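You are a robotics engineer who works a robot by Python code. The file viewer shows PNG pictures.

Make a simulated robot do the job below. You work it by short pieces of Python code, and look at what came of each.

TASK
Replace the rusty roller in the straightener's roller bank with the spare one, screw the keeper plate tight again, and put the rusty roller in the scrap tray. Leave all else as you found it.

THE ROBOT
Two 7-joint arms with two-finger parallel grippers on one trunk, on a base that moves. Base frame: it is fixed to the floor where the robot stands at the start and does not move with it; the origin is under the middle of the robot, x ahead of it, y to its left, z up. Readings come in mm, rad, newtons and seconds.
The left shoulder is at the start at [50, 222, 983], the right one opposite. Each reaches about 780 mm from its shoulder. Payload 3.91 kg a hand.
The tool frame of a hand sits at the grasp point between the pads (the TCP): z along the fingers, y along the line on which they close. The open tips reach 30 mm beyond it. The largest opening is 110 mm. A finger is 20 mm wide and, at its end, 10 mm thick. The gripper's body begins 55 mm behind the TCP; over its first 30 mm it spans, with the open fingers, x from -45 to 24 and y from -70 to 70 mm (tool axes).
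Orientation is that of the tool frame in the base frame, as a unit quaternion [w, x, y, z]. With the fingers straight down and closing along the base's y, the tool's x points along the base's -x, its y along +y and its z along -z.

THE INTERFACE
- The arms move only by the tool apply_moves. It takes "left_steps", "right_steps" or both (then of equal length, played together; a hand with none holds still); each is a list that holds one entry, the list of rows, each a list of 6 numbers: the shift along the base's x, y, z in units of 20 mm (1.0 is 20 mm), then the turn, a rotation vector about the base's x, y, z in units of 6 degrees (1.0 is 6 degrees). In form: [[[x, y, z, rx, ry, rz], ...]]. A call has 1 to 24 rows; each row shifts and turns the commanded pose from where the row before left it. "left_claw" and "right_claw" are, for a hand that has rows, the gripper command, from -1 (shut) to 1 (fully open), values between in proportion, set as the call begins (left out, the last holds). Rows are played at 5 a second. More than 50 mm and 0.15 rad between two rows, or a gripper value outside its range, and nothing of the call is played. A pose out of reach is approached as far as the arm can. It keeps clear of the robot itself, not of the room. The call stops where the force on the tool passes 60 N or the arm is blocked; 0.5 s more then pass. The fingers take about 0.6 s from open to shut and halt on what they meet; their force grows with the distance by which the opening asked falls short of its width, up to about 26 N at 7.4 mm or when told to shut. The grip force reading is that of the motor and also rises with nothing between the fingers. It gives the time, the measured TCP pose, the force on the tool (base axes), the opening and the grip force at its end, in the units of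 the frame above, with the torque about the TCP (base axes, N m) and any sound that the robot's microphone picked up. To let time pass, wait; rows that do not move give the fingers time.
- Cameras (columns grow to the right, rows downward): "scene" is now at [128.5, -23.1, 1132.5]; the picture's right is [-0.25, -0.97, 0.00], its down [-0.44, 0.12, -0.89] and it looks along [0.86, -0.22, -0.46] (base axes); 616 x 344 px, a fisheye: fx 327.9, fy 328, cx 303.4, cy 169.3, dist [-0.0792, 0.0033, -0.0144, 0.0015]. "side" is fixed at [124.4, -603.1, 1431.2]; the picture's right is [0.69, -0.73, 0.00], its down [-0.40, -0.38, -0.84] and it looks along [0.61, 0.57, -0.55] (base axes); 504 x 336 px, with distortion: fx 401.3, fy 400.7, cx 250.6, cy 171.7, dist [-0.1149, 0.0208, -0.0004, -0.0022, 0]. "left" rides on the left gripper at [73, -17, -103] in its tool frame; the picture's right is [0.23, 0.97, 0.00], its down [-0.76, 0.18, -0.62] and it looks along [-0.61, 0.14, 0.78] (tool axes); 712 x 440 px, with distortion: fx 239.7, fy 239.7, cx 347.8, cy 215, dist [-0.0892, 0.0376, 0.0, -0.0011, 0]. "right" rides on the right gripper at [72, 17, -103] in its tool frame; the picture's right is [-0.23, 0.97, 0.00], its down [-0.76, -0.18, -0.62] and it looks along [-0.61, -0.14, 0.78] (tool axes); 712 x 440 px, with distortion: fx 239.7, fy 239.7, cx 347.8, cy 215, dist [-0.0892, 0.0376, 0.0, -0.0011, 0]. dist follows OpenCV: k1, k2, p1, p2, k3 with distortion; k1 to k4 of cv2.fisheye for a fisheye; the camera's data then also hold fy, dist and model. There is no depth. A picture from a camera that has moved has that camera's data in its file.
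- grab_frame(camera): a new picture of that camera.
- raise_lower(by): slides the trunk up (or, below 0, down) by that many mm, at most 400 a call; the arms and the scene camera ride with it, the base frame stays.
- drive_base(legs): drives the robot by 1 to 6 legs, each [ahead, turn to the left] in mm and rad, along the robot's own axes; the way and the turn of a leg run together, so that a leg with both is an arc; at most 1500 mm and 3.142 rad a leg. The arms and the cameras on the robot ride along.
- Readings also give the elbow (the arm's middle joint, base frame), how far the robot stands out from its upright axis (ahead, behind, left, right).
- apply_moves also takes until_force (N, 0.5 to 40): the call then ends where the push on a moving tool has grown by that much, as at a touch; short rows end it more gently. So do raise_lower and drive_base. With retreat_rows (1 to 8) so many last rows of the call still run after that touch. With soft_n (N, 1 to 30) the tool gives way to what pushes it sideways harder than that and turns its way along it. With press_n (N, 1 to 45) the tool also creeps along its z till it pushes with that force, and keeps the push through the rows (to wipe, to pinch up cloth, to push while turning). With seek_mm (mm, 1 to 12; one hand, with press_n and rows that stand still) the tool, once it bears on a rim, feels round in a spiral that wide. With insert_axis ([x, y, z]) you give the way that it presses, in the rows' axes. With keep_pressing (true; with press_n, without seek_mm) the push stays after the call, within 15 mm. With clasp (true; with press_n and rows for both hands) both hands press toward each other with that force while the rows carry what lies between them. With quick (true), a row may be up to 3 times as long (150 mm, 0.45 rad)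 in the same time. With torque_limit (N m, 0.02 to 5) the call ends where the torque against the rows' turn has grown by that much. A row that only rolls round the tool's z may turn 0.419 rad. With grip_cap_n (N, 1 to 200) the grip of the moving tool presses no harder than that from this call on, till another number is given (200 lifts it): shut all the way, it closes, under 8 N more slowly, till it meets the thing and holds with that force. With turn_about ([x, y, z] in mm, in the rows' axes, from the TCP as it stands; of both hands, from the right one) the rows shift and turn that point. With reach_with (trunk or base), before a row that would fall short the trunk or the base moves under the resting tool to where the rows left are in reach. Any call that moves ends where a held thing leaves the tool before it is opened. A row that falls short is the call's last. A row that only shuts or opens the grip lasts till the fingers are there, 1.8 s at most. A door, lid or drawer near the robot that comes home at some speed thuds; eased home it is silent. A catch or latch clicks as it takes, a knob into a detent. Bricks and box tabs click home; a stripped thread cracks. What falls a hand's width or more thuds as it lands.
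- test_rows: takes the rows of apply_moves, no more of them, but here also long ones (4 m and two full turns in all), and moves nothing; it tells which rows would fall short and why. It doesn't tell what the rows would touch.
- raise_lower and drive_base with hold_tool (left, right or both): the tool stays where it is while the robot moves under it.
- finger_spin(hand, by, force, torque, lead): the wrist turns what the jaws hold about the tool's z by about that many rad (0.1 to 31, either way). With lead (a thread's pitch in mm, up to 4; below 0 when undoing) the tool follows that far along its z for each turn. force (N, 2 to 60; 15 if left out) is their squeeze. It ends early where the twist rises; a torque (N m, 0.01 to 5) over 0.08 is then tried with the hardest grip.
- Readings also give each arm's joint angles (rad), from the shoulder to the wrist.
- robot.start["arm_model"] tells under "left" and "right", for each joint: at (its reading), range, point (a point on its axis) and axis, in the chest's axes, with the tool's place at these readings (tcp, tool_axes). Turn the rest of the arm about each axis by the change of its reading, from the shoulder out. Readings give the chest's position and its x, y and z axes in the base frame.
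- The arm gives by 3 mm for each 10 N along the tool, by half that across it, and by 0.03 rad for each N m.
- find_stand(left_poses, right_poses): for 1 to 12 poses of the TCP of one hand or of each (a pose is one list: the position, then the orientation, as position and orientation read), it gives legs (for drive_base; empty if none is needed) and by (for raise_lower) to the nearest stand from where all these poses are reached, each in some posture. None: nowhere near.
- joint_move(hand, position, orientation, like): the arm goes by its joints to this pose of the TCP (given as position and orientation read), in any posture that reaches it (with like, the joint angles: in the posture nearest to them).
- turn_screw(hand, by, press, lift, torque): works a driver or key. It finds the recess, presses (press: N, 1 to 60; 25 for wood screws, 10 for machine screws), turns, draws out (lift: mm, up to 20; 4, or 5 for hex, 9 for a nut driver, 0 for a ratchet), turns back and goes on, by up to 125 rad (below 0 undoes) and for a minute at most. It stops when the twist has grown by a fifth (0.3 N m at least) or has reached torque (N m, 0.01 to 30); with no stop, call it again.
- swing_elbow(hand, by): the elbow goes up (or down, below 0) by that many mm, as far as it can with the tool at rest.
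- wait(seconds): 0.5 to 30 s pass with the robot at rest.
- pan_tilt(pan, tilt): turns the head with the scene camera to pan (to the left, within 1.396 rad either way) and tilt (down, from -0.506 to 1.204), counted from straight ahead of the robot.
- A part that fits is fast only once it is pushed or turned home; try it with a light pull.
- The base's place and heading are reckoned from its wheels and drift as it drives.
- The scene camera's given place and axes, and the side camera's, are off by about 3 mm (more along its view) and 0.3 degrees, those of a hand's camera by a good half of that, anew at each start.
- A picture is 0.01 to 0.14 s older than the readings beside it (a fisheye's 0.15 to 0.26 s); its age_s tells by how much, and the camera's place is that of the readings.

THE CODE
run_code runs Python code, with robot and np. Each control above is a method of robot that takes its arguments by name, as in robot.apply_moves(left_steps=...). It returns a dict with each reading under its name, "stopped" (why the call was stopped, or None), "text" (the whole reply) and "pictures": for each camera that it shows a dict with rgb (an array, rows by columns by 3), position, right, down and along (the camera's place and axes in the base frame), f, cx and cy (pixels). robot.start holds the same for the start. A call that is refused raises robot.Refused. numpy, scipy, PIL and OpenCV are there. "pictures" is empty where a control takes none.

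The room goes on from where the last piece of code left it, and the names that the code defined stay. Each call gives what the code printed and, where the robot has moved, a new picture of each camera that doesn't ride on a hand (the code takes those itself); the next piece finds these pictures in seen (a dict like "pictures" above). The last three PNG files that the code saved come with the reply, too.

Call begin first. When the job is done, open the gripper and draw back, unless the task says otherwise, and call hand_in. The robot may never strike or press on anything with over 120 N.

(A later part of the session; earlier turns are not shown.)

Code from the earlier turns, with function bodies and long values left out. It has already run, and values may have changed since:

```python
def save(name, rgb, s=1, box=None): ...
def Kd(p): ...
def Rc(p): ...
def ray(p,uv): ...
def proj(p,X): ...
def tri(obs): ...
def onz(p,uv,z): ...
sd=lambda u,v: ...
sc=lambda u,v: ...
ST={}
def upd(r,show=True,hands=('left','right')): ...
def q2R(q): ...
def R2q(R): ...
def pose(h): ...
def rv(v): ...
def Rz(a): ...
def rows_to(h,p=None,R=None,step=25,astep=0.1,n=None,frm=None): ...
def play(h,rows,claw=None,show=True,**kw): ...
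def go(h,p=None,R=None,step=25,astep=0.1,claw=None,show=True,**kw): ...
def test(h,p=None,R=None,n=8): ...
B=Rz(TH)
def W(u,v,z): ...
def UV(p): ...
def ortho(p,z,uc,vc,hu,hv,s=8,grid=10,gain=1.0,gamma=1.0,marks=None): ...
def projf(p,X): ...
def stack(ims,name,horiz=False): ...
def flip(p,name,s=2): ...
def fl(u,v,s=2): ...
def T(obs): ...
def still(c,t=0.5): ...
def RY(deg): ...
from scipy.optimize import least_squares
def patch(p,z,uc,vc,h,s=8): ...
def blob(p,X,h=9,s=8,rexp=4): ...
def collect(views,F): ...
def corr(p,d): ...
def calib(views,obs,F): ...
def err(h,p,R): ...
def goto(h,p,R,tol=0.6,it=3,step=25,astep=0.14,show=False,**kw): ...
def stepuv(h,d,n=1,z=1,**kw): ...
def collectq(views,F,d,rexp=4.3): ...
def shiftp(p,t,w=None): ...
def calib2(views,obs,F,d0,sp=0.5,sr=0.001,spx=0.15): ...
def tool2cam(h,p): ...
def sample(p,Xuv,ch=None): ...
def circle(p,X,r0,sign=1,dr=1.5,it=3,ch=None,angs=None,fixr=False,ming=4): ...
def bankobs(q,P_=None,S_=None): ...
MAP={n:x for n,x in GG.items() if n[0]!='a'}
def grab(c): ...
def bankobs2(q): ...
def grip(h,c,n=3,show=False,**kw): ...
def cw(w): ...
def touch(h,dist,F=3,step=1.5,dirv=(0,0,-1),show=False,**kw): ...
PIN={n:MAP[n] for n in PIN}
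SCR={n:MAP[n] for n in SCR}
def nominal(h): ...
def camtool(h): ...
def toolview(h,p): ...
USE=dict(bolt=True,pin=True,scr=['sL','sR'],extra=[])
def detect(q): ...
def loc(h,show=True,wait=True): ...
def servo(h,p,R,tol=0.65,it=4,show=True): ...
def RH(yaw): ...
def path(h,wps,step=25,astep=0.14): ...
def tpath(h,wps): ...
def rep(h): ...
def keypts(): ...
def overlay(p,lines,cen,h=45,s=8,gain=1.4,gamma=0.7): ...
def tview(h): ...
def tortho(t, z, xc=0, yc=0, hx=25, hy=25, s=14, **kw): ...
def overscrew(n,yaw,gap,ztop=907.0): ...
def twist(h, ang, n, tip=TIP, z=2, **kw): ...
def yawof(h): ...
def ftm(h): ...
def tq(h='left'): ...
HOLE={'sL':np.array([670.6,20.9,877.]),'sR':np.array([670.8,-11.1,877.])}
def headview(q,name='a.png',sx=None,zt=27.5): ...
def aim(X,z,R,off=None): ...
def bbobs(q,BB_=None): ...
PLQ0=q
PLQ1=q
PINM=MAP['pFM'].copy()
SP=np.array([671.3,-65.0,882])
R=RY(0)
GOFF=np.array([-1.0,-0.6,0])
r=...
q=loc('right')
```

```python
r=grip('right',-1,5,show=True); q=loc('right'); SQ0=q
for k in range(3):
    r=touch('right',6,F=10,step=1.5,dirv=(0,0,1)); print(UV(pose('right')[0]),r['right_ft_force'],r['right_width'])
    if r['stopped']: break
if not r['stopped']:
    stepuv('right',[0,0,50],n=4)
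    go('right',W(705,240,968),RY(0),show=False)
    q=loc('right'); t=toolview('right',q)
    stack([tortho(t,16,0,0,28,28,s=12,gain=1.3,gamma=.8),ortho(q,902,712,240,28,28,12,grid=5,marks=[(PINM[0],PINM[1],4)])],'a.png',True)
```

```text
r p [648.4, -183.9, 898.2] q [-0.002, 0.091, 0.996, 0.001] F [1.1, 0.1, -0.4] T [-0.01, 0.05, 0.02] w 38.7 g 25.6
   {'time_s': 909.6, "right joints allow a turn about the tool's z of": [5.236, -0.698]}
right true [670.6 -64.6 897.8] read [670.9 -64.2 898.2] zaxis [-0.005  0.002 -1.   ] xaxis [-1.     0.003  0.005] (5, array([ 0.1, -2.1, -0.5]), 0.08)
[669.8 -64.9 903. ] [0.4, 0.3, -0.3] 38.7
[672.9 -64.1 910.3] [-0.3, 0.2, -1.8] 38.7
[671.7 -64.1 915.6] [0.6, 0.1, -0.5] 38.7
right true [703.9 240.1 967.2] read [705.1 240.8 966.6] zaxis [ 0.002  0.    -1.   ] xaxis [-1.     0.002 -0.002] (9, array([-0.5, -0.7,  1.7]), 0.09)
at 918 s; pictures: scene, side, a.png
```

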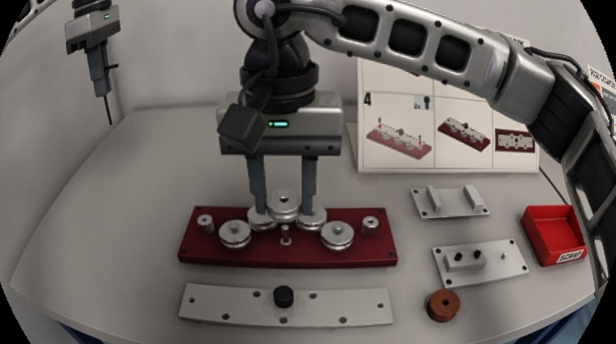

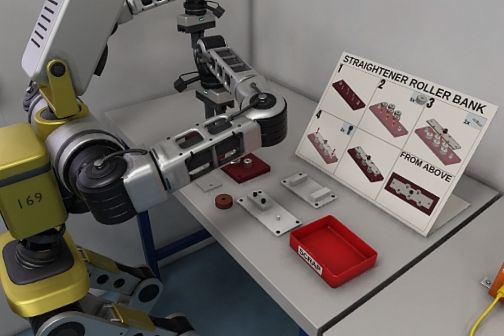

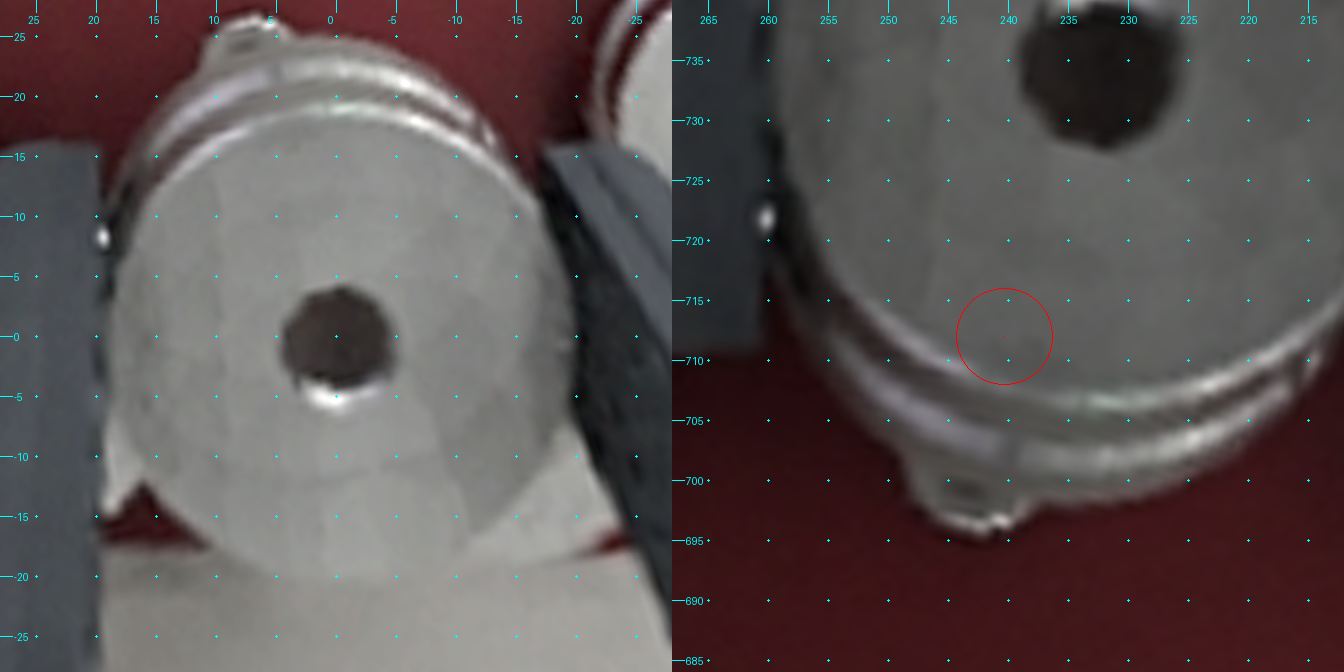

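```python
upd(robot.wait(seconds=0.5))
GOFF=np.array([-0.6,-0.35,0]); R=RY(0)
go('right',aim(PINM,942,R,GOFF),R,step=6,show=False)
q=servo('right',aim(PINM,940,R,GOFF),R,tol=0.5,it=6)
r=touch('right',20,F=4,step=1.0); print(UV(pose('right')[0]),r['right_ft_force'],r['right_ft_torque'],r['right_width'])
q=loc('right'); flip(q,'a.png')
```

```text
l p [899.5, 363.5, 1078.7] q [-0.001, -0.705, 0.709, 0.0] F [0.6, -0.4, -1.3] T [-0.02, 0.03, 0.01] w 4.5 g 26.5
r p [737.0, 108.2, 968.5] q [0.002, 0.091, 0.996, 0.0] F [-0.7, 0.3, -2.9] T [-0.01, 0.03, -0.01] w 38.7 g 26.3
   {'time_s': 918.5}
right servo [711.  240.7 940.4] err [ 0.3 -0.  -0.4] [ 0.001  0.002 -0.004] n 1
STOPPED stopped in row 11 (right hand): the force on the tool changed by as much as was asked; the commanded pose now lies on the row's line, as far along as the tool got
[713.  241.  934.1] [-1.3, -2.0, -1.1] [-0.09, 0.06, 0.0] 38.7
right true [710.9 241.3 933. ] read [713.  241.  934.1] zaxis [ 0.002 -0.004 -1.   ] xaxis [-1.    -0.003 -0.002] (8, array([-0.3,  0.8, -0.2]), 0.15)
at 925 s; pictures: scene, side, a.png
```

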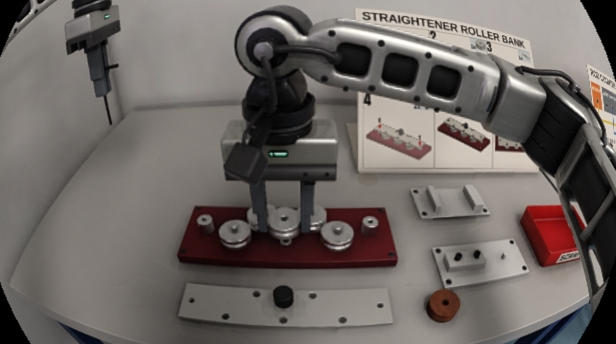

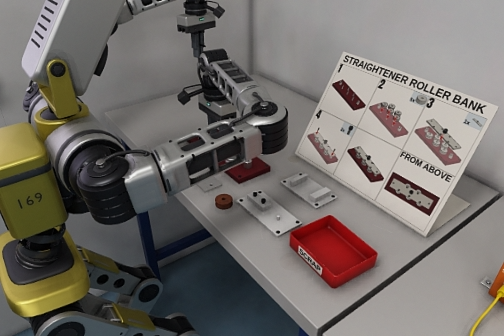

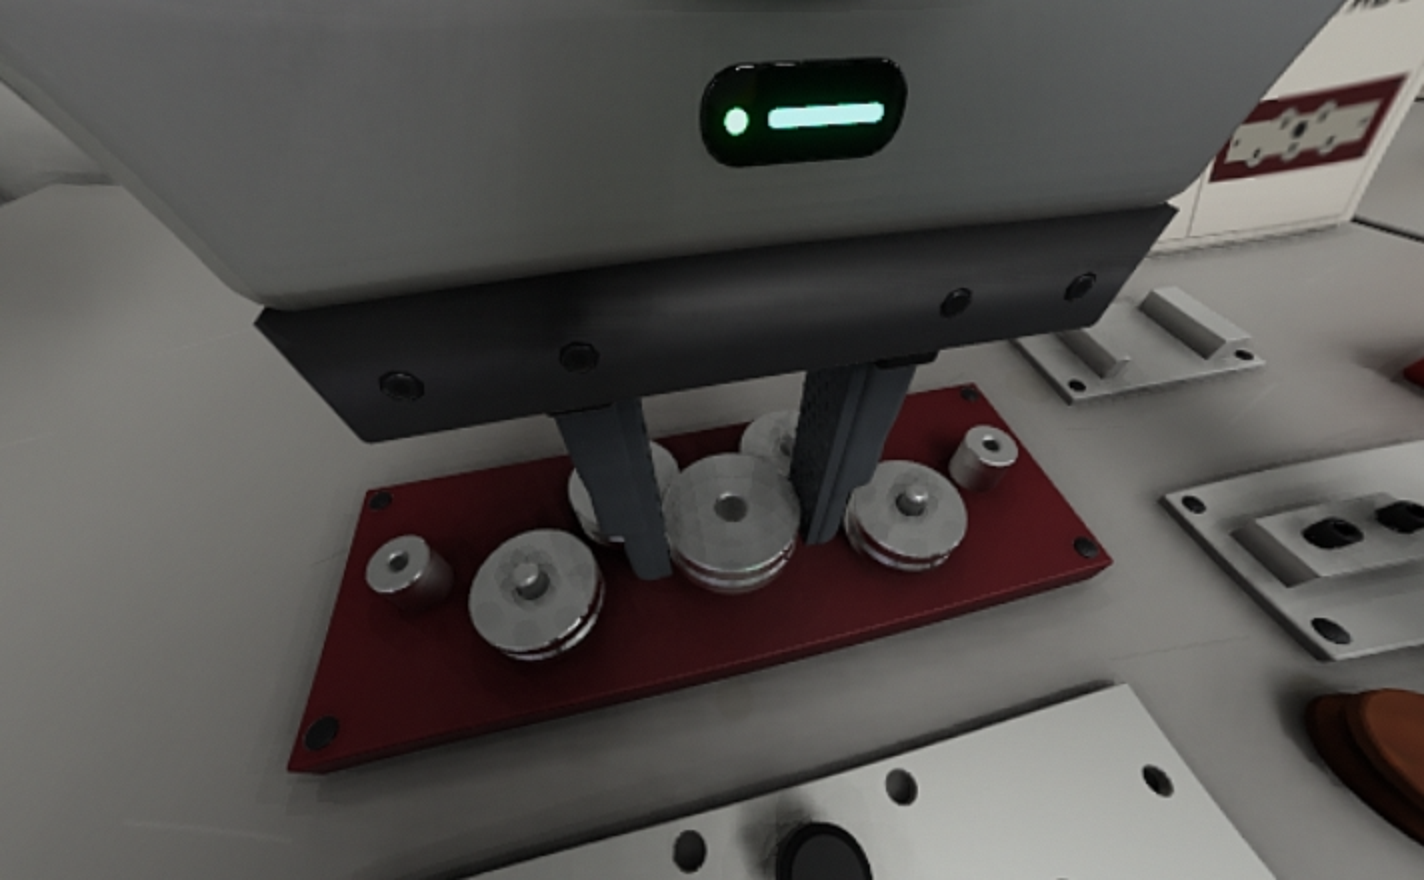

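```python
def fuv(h): 
    f=ST.get(h+'_mean force') or ST[h+'_ft_force']; return UV(f)
stepuv('right',[0,-0.8,0],z=3); print(UV(pose('right')[0]),fuv('right'))
for k in range(7):
    r=touch('right',5,F=5,step=1.0); stp=r['stopped']
    stepuv('right',[0,0,0],z=2); print(UV(pose('right')[0]),fuv('right'),ST['right_ft_torque'],ST['right_width'])
    if stp: break
q=loc('right'); flip(q,'a.png')
```

```text
[712.9 241.1 934.6] [ 0.2 -0.  -1.3]
[712.8 241.3 928.2] [-0.1  0.2 -1.3] [0.02, 0.0, -0.01] 38.7
[711.6 242.  923.1] [-0.3 -2.4 -0.3] [-0.1, 0.01, 0.0] 38.7
[712.9 240.9 917.7] [ 0.1 -0.4 -1.6] [-0.03, 0.01, -0.01] 38.7
[711.9 241.7 914. ] [-0.  -0.1 -1.4] [-0.02, 0.0, -0.03] 38.7
STOPPED stopped in row 5 (right hand): the force on the tool changed by as much as was asked; the commanded pose now lies on the row's line, as far along as the tool got
[711.9 241.2 910.5] [-0.2  0.1  0.5] [-0.04, -0.02, -0.01] 38.7
right true [711.  241.2 910. ] read [711.9 241.2 910.5] zaxis [ 0.002 -0.001 -1.   ] xaxis [-1.    -0.004 -0.002] (7, array([-0.8,  1. ,  0.4]), 0.08)
at 936 s; pictures: scene, side, a.png
```

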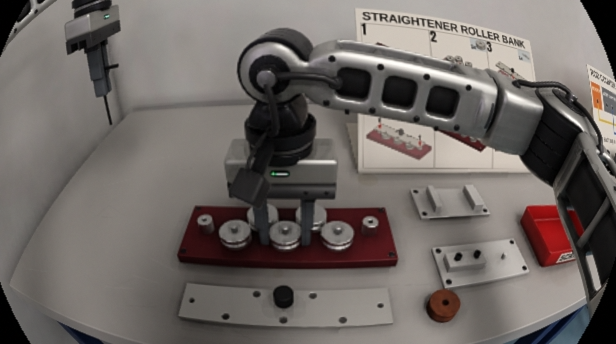

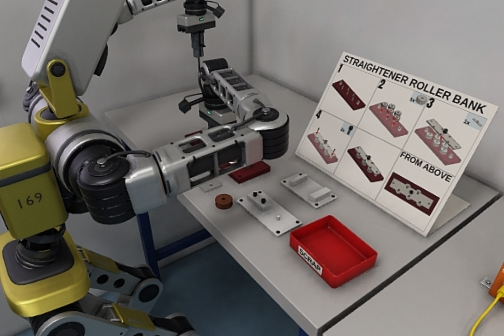

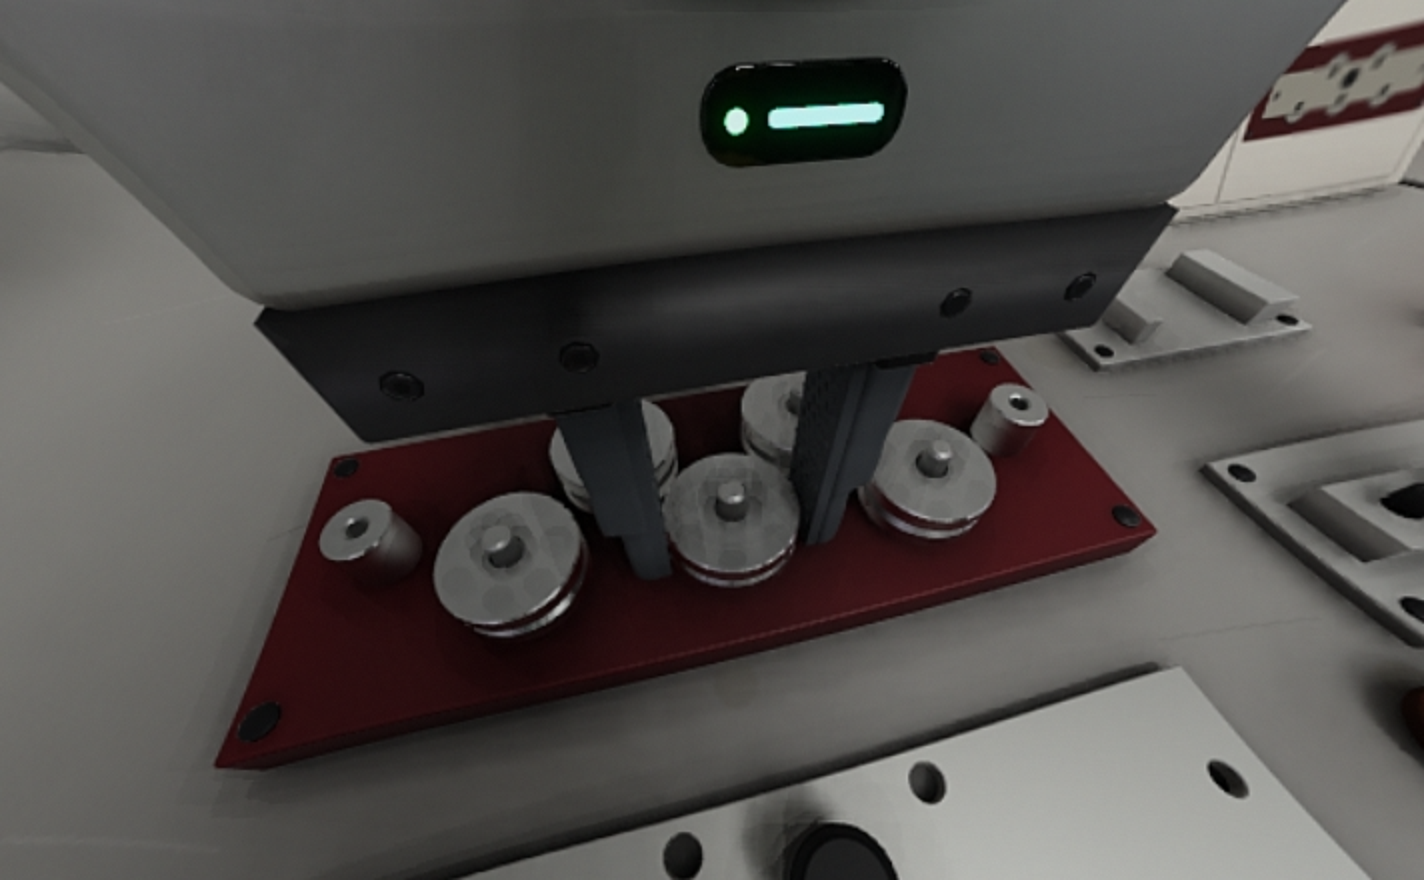

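```python
grip('right',cw(47),3)
r=touch('right',24,F=5,step=2,dirv=(0,0,1)); stepuv('right',[0,0,35],n=3)
RV2=[]
for (u,v,z,yw) in [(750,240,975,0),(700,240,975,0),(660,240,975,0)]:
    go('right',W(u,v,z),RY(yw),show=False); RV2.append(loc('right'))
stack([ortho(q,893.5,729,240,45,130,5,gain=1.3,gamma=.8,marks=[(X[0],X[1],20) for X in PIN.values()]) for q in RV2[:2]],'a.png')
ortho(RV2[2],866,619,240,40,130,5,marks=[]).save('b.png')
```

```text
right true [749.1 240.3 974.2] read [749.9 239.3 974.8] zaxis [ 0.002 -0.001 -1.   ] xaxis [-1.    -0.003 -0.002] (8, array([ 1. ,  0.4, -0.1]), 0.08)
right true [699.7 239.8 973.7] read [701.8 239.1 973.4] zaxis [-0.005  0.    -1.   ] xaxis [-1.     0.006  0.005] (9, array([-1. ,  0.1,  0.7]), 0.05)
right true [657.8 241.9 975.3] read [659.4 241.6 974.3] zaxis [-0.003  0.001 -1.   ] xaxis [-1.    -0.004  0.003] (9, array([-0.3, -0.9,  0.1]), 0.1)
at 945 s; pictures: scene, side, a.png, b.png
```

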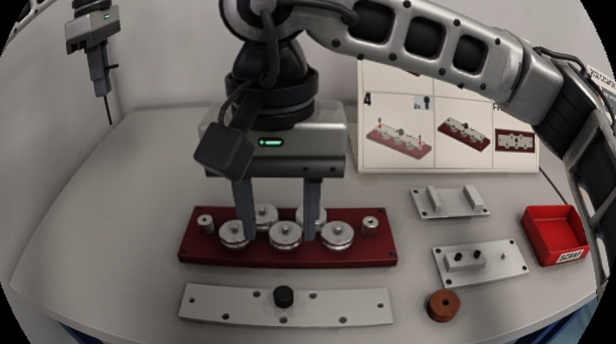

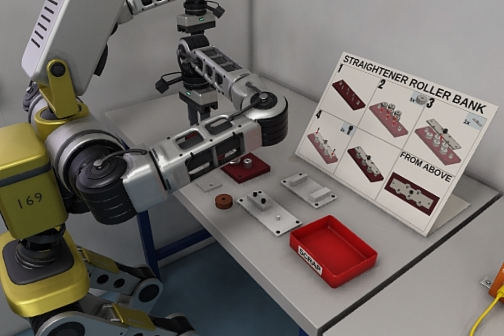

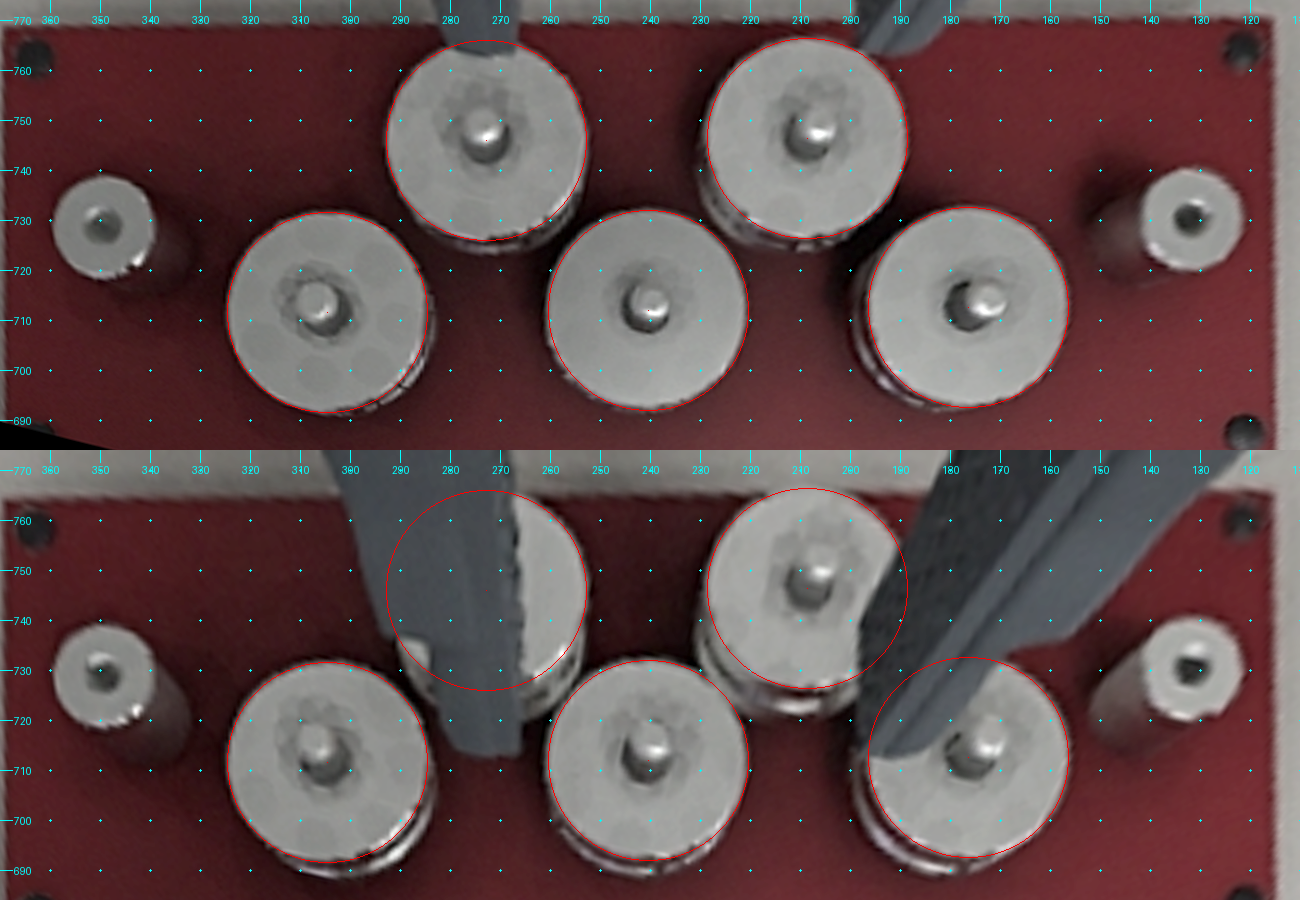

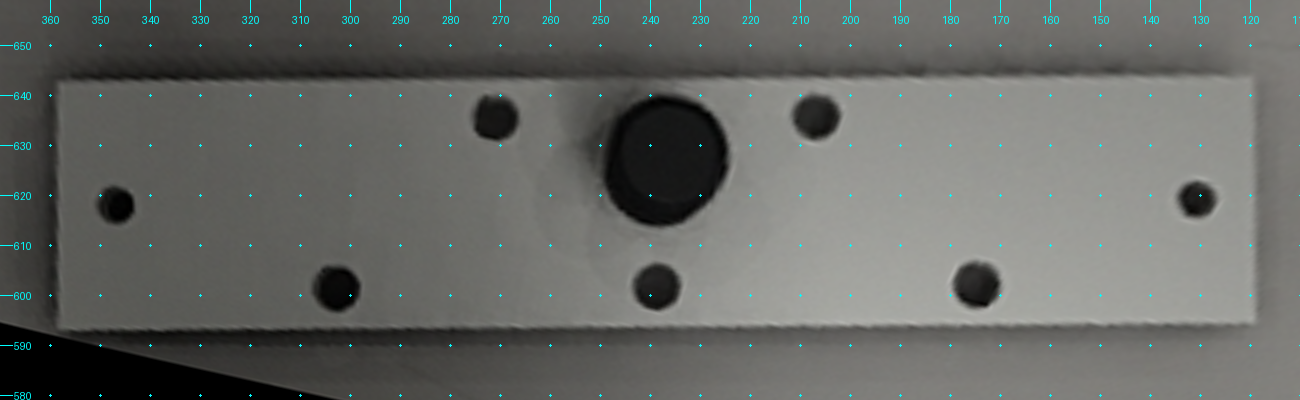

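```python
R=RY(0); grip('right',cw(38),2)
KN=np.array([623.8,238.6,888])
go('right',aim(KN,935,R),R,step=12,show=False)
q=servo('right',aim(KN,932,R),R,tol=0.6,it=3)
r=go('right',aim(KN,900,R),R,step=3,until_force=4,show=False)
q=servo('right',aim(KN,899.6,R),R,tol=0.6,it=3)
im=tortho(toolview('right',q),q['TP'][2]-888,0,0,25,35,s=10,gain=1.6,gamma=.7)
grip('right',cw(26),2); r=grip('right',-1,5,show=True)
touch('right',6,F=8,step=1.5,dirv=(0,0,1)); stepuv('right',[0,0,56],n=6); rep('right')
q=loc('right'); PLQ2=q
def benchify(t):
    q=dict(t); q['position']=B@t['position']
    for k in('right','down','along'): q[k]=B@t[k]
    return q
def plateholes(q,zt=33.4):
    t=benchify(toolview('right',q)); out={}
    for n,X in list(PIN.items())+list(SCR.items()):
        g=[-(X[0]-734.5),X[1]-240.9,zt]; r0=4.75 if n[0]=='p' else 3.8
        c=circle(t,g,r0,0,1.8,ming=2)
        if c and c[1][3]<0.2 and abs(c[1][2]-r0)<0.5: out[n]=np.round(c[1],2)
    return out
for nm,qq in (('first',PLQ1),('now',PLQ2)):
    print(nm)
    for n,x in plateholes(qq).items(): print('  ',n,x)
im.save('b.png')
def tplate(q): 
    t=benchify(toolview('right',q)); return ortho(t,33.4,5,0,35,125,5.5,grid=10,gain=1.3)
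stack([tplate(PLQ1),tplate(PLQ2)],'a.png')
```

```text
right servo [624.5 238.6 931.7] err [-0.7  0.6  0.3] [-0.    -0.002 -0.005] n 3
right servo [623.5 239.2 899.8] err [ 0.3  0.  -0.2] [ 0.    -0.002 -0.005] n 1
r p [658.0, 123.1, 901.0] q [-0.001, 0.088, 0.996, 0.0] F [-0.8, -0.2, -0.1] T [0.0, -0.03, 0.03] w 20.8 g 26.1
   {'time_s': 957.2, "right joints allow a turn about the tool's z of": [5.236, -1.571]}
right [626.4 239.2 962.8] elbow [ 646.5  -42.2 1106.2] [1.768, 0.202, -1.388, 1.857, -1.319, 1.724, -1.435] w 20.8 F [-0.8, -0.5, -3.1] chest [ 303.2  212.6 1043.4]
right true [624.5 240.7 962.5] read [626.3 239.  962.4] zaxis [-0.002 -0.001 -1.   ] xaxis [-1.    -0.004  0.002] (5, array([-0.4,  0.4,  0.9]), 0.12)
first
   pFL [23.49 63.26  4.47  0.06  1.  ]
   pFM [22.95 -0.55  4.48  0.06  1.  ]
   pFR [ 22.53 -64.81   4.45   0.11   1.  ]
   pBL [-10.88  31.56   4.7    0.1    1.  ]
   sL [  6.8  107.18   3.63   0.11   1.  ]
   sR [   5.16 -108.6     3.49    0.13    1.  ]
now
   pFL [22.51 63.43  4.7   0.14  1.  ]
   pFM [22.5  -0.27  4.66  0.13  1.  ]
   pFR [ 22.26 -63.93   4.63   0.1    1.  ]
   pBL [-11.61  31.61   4.64   0.15   1.  ]
   sL [  5.6  107.22   3.77   0.09   1.  ]
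   sR [   5.45 -107.6     3.46    0.16    1.  ]
at 960 s; pictures: scene, side, b.png, a.png
```

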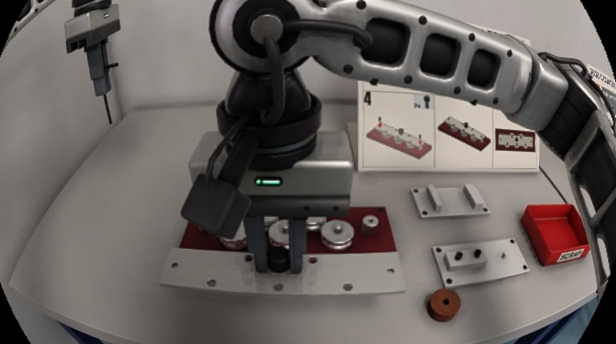

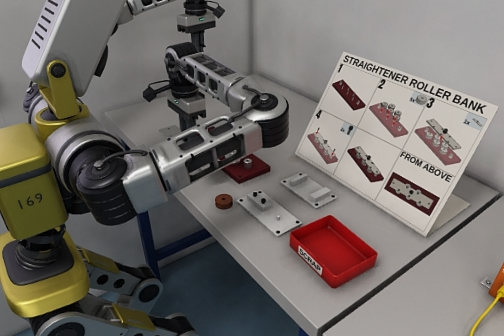

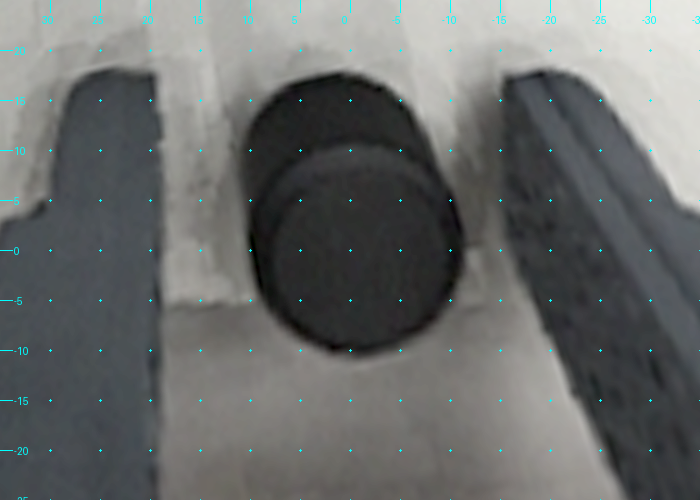

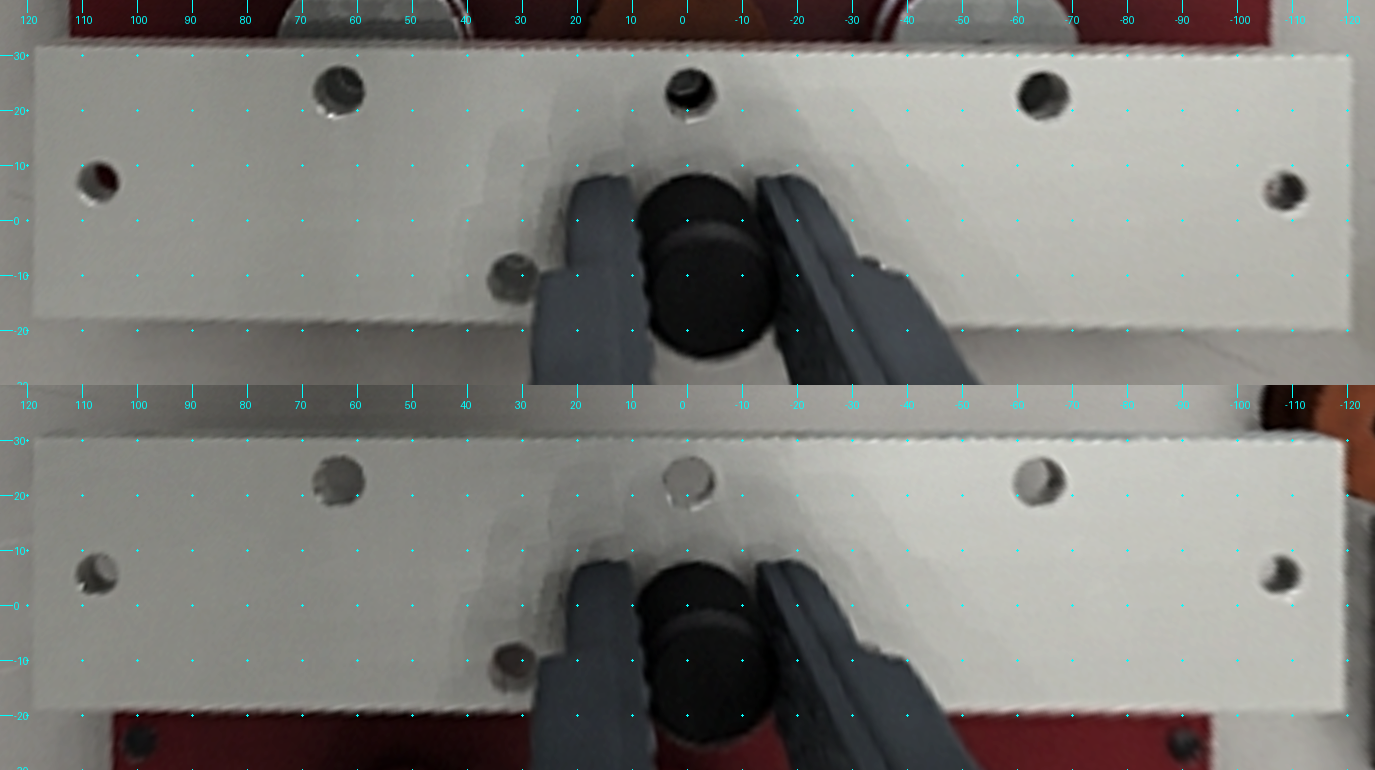

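```python
PH=plateholes(PLQ2,34.0); print(PH)
def f(x):
    Rr=RY(x[2]); return np.concatenate([(UV(Rr@np.array([h[0],h[1],34.0])*1000)[:2]/1000+x[:2]-MAP[n][:2]) for n,h in PH.items()])
s=least_squares(f,[734,241,0.4],diff_step=1e-2); print(s.x,s.fun.round(2))
PT=s.x; R=RY(PT[2])
go('right',W(PT[0],PT[1],965),R,step=15,show=False)
go('right',W(PT[0],PT[1],947),R,step=5,until_force=4,show=False)
q=servo('right',W(PT[0],PT[1],946),R,tol=0.5,it=6); q=loc('right')
r=touch('right',16,F=4,step=0.8); stepuv('right',[0,0,0],z=2); print(UV(pose('right')[0]),fuv('right'),ST['right_ft_torque'],ST['right_width'])
q=loc('right'); stack([tplate(PLQ0),tplate(q)],'a.png')
```

```text
{'pFL': array([22.29, 63.63,  4.73,  0.13,  1.  ]), 'pFM': array([22.29, -0.36,  4.68,  0.13,  1.  ]), 'pFR': array([ 22.06, -64.28,   4.64,   0.11,   1.  ]), 'pBL': array([-11.98,  31.67,   4.68,   0.16,   1.  ]), 'sL': array([  5.33, 107.62,   3.79,   0.09,   1.  ]), 'sR': array([   5.18, -108.18,    3.45,    0.14,    1.  ])}
[734.25737504 240.8457098    0.37244188] [-0.03 -0.13 -0.02  0.02  0.14  0.12  0.22 -0.06 -0.14 -0.22 -0.17  0.26]
right servo [734.5 241.1 946.1] err [-0.3 -0.2 -0.1] [0.002 0.005 0.001] n 3
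right true [734.5 241.1 946. ] read [736.2 241.  946.7] zaxis [ 0.005 -0.002 -1.   ] xaxis [-1.    -0.005 -0.005] (7, array([0.2, 1.1, 0.1]), 0.1)
STOPPED stopped in row 16 (right hand): the force on the tool changed by as much as was asked; the commanded pose now lies on the row's line, as far along as the tool got
[735.5 240.8 936.2] [-0.2  0.2 -1.9] [-0.05, -0.02, -0.02] 20.8
right true [734.3 241.4 935.3] read [735.5 240.8 936.2] zaxis [ 0.004 -0.004 -1.   ] xaxis [-1.    -0.005 -0.004] (6, array([-1.3, -0.7, -0.7]), 0.06)
at 973 s; pictures: scene, side, a.png
```

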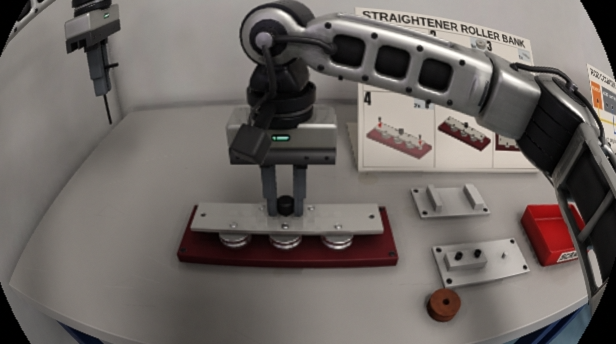

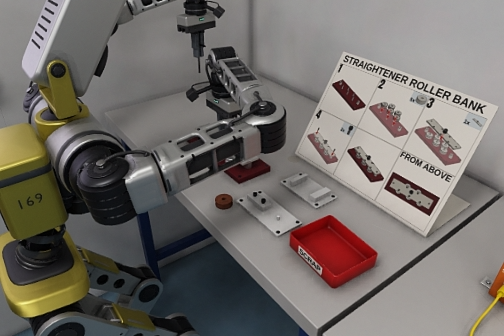

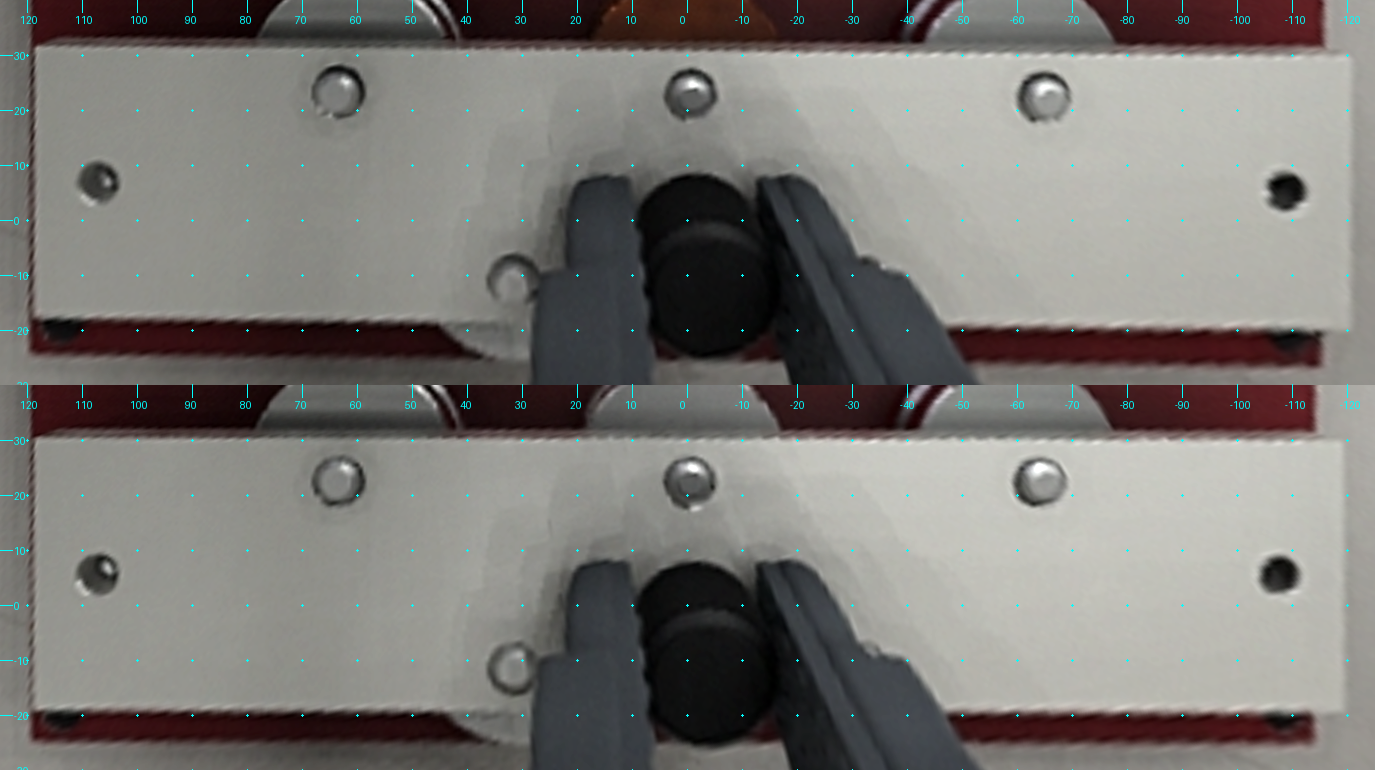

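```python
grip('right',cw(36),3); touch('right',24,F=5,step=3,dirv=(0,0,1)); stepuv('right',[0,0,20],n=2)
go('right',W(765,240,985),RY(0),show=False); q=loc('right')
for n,X in list(PIN.items())+list(SCR.items()):
    c=circle(q,[X[0],X[1],901],4.75 if n[0]=='p' else 3.7,1,1.5)
    if c: print(n,(np.array(c[1][:2])-X[:2]).round(2),np.round(c[1][2:],2))
ortho(q,901,729,240,35,125,5.5,marks=[(X[0],X[1],3) for X in SCR.values()]).save('a.png')
grip('right',cw(18),2)
PV=[]
for (u,v,z,yw) in [(735,5,950,0),(690,5,935,0),(670,-30,940,-90)]:
    go('right',W(u,v,max(z,975) if not PV else z),RY(yw),astep=0.14,show=False)
    if not PV: go('right',W(u,v,z),RY(yw),show=False)
    PV.append(loc('right'))
stack([ortho(q,882,671,5,15,32,12,grid=5,gain=1.5,gamma=.7) for q in PV],'b.png')
for n,H in HOLE.items():
    ob=[]
    for q in PV:
        b=blob(q,[H[0],H[1],882],h=10,rexp=5.3)
        if b: ob.append((q,b[0])); print(n,np.round(b[1],2))
    if len(ob)>1: X,e=tri(ob); print(n,UV(X),e)
```

```text
right true [764.4 241.  985.3] read [766.2 241.2 984.9] zaxis [ 0.003 -0.001 -1.   ] xaxis [-1.    -0.004 -0.003] (7, array([-0.5, -0.1,  0.4]), 0.09)
pFL [0.6  0.08] [4.91 0.1  1.  ]
pFM [0.58 0.09] [4.77 0.09 1.  ]
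pFR [ 0.46 -0.02] [4.82 0.13 1.  ]
pBL [ 0.53 -0.08] [4.79 0.05 1.  ]
pBR [0.62 0.04] [4.73 0.15 1.  ]
sL [ 0.35 -0.06] [3.62 0.1  1.  ]
sR [0.37 0.15] [3.58 0.09 1.  ]
right true [733.1   3.7 949.5] read [733.    3.7 949.5] zaxis [ 0.004 -0.001 -1.   ] xaxis [-1.     0.002 -0.004] (7, array([ 0.1, -0.2, -0.6]), 0.09)
right true [690.2   5.3 933.8] read [691.9   5.9 934.4] zaxis [-0.005  0.006 -1.   ] xaxis [-1.     0.001  0.005] (5, array([ 0.8, -0.4, -1.5]), 0.03)
right true [669.  -31.  940.2] read [670.8 -30.6 940.7] zaxis [-0.001 -0.    -1.   ] xaxis [ 0.001  1.    -0.   ] (3, array([ 0.7, -0.5, -0.6]), 0.18)
sL [671.34  20.35   5.26]
sL [671.03  20.24   5.47]
sL [671.81  20.23   5.81]
sL [671.5  20.2 880.4] [0.2, 0.0, 0.2]
sR [672.32  -9.97   5.59]
sR [671.81 -10.31   5.65]
sR [672.06 -10.5    5.63]
sR [672.1 -10.4 881.6] [0.4, 0.2, 0.3]
at 987 s; pictures: scene, side, a.png, b.png
```

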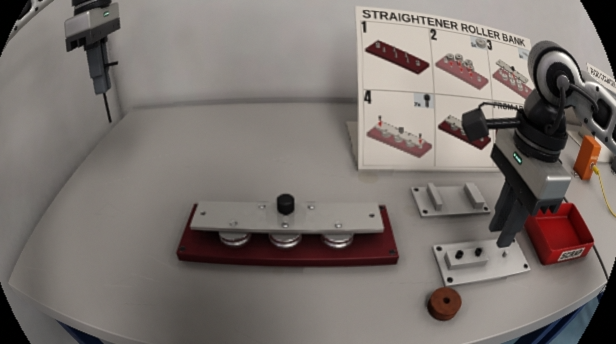

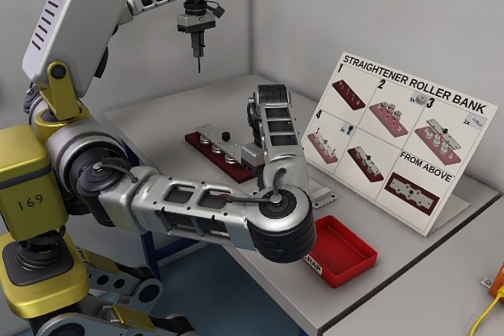

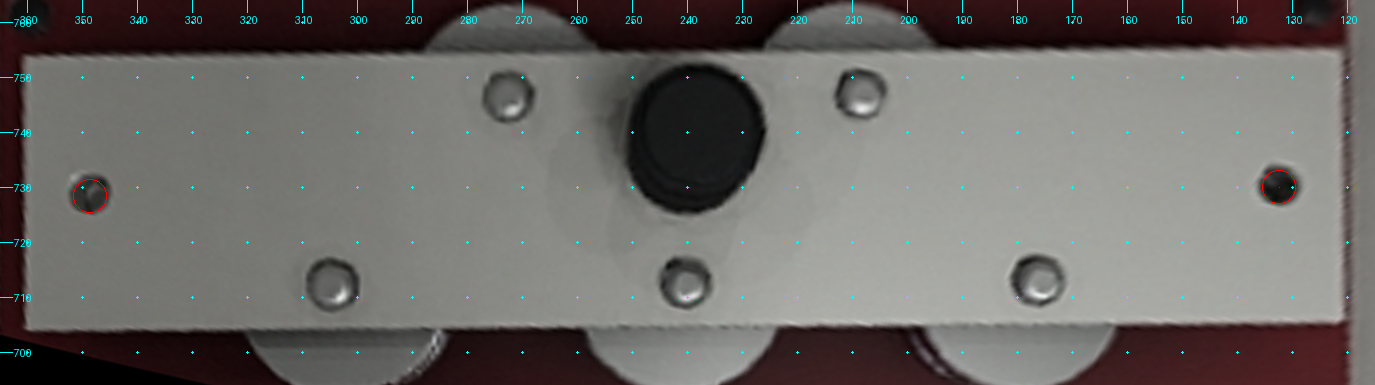

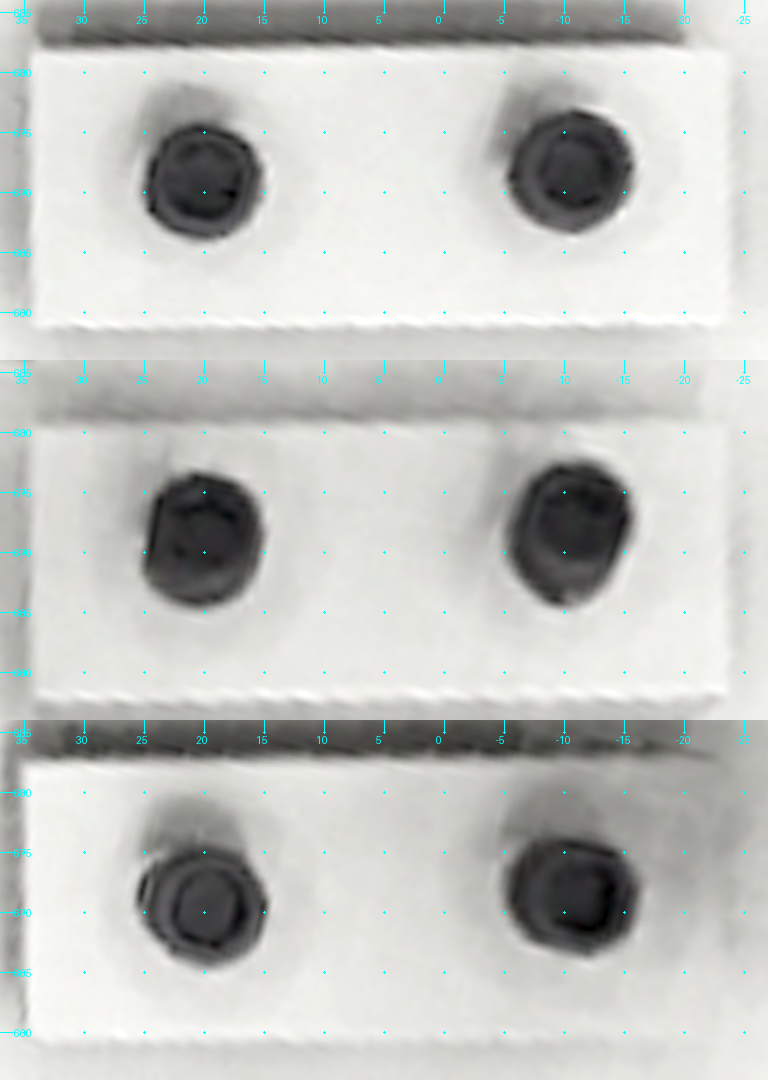

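```python
for n in PIN: MAP[n]=MAP[n]+[0.55,0,0]; PIN[n]=MAP[n]
USE.update(pin=True,scr=[],bolt=True)
def pick_screw(n,yaw):
    H=HOLE[n]; R=RY(yaw)
    grip('right',cw(18),2)
    go('right',aim(H,940,R),R,astep=0.14,show=False)
    go('right',aim(H,922,R),R,step=6,show=False)
    q=servo('right',aim(H,921,R),R,tol=0.55,it=5)
    r=touch('right',19,F=2,step=1.0); q=loc('right')
    q=servo('right',aim(H,q['TP'][2]+0.9,R),R,tol=0.5,it=4)
    im0=tortho(toolview('right',q),q['TP'][2]-881,0,0,18,18,gain=1.8,gamma=.7)
    r=grip('right',-1,5,grip_cap_n=200); print(ST['right_width'],ST['right_grasp_force'],fuv('right'))
    q=loc('right'); im1=tortho(toolview('right',q),q['TP'][2]-881,0,0,18,18,gain=1.8,gamma=.7); zp=q['TP'][2]
    r=touch('right',15,F=6,step=1.5,dirv=(0,0,1)); stepuv('right',[0,0,45],n=4)
    go('right',W(700,70,975),RY(0),astep=0.14,show=False)
    q=loc('right'); im2=tortho(toolview('right',q),38,-3,0,18,18,gain=1.6,gamma=.7)
    stack([im0,im1,im2],'a.png',True); return q,zp
qs,zp=pick_screw('sL',-131)
```

```text
right servo [671.2  20.2 921.1] err [-0.1  0.3 -0.1] [ 0.004 -0.001 -0.001] n 3
STOPPED stopped in row 16 (right hand): the force on the tool changed by as much as was asked; the commanded pose now lies on the row's line, as far along as the tool got
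right true [670.6  21.3 908. ] read [670.3  22.8 907.9] zaxis [-0.001 -0.003 -1.   ] xaxis [ 0.656  0.755 -0.003] (4, array([-0.8, -0.9, -0.8]), 0.09)
right servo [670.8  20.2 909. ] err [ 0.3  0.3 -0.2] [ 0.003 -0.001 -0.001] n 1
8.5 25.5 [-0.1 -0.2  0. ]
right true [670.8  20.3 909. ] read [670.7  21.2 908.7] zaxis [-0.001 -0.003 -1.   ] xaxis [ 0.655  0.755 -0.003] (5, array([ 1., -1., -0.]), 0.06)
right true [699.7  70.6 975.1] read [699.9  69.5 973.9] zaxis [ 0.002 -0.002 -1.   ] xaxis [-1.     0.004 -0.002] (9, array([ 1.6,  0.1, -0.3]), 0.09)
at 1010 s; pictures: scene, side, a.png
```

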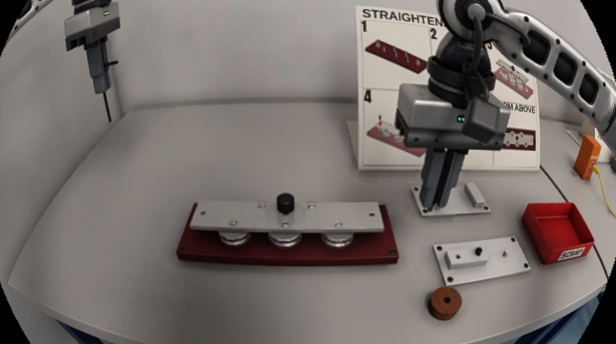

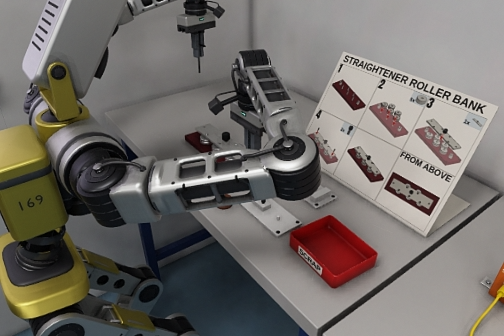

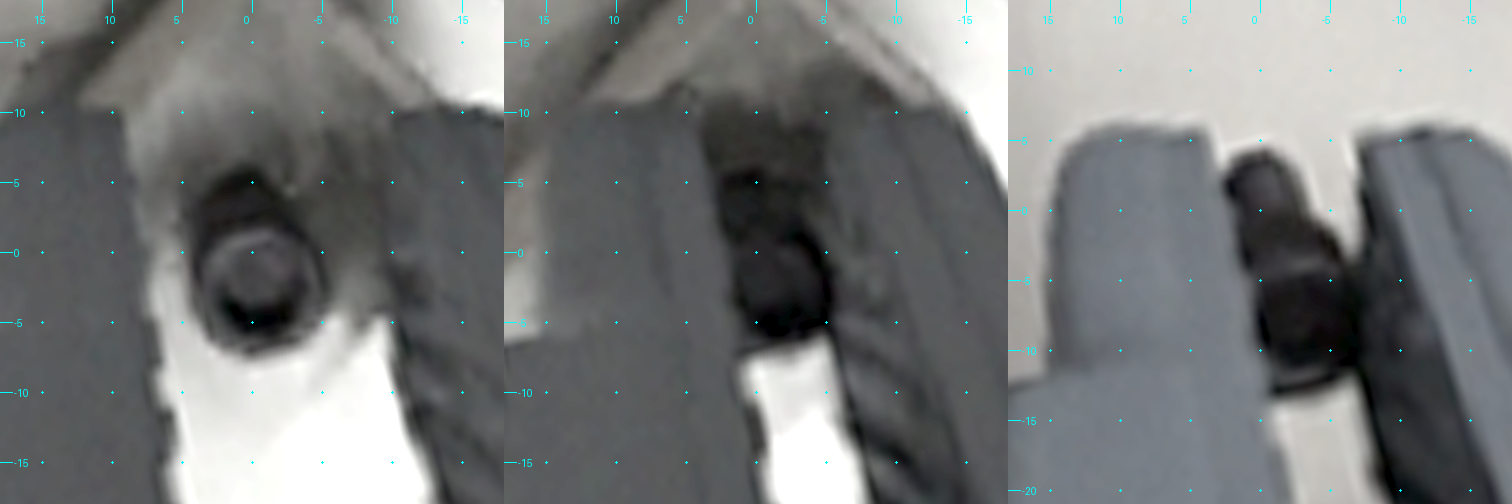

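```python
def to_hole(n,off=(0.0,-0.6)):
    X=SCR[n]+[0.15,0,0]; R=RY(0)
    go('right',W(700,70,990),R,show=False)
    go('right',aim(X,990,R,off),R,show=False)
    go('right',aim(X,950,R,off),R,step=6,show=False)
    q=servo('right',aim(X,948,R,off),R,tol=0.5,it=6)
    im0=ortho(q,901,X[0],X[1],18,18,14,grid=5,marks=[(X[0],X[1],3.5)],gain=1.3)
    r=touch('right',18,F=2.5,step=0.8); stepuv('right',[0,0,0],z=2); print(fuv('right'),ST['right_width'])
    q=loc('right')
    stack([im0,ortho(q,901,X[0],X[1],18,18,14,grid=5,marks=[(X[0],X[1],3.5)],gain=1.3),tortho(toolview('right',q),38,-3,0,18,18,gain=1.6,gamma=.7)],'a.png',True)
    return q
q=to_hole('sL')
```

```text
right servo [728.7 349.5 948.2] err [-0.2 -0.2 -0.2] [ 0.003 -0.001  0.003] n 6
STOPPED stopped in row 19 (right hand): the force on the tool changed by as much as was asked; the commanded pose now lies on the row's line, as far along as the tool got
[-0.4 -1.9  0.3] 8.5
right true [728.6 349.2 934.9] read [729.1 349.4 935.8] zaxis [-0.    -0.007 -1.   ] xaxis [-1.     0.003 -0.   ] (6, array([-0.1,  0.8, -0.3]), 0.14)
at 1027 s; pictures: scene, side, a.png
```

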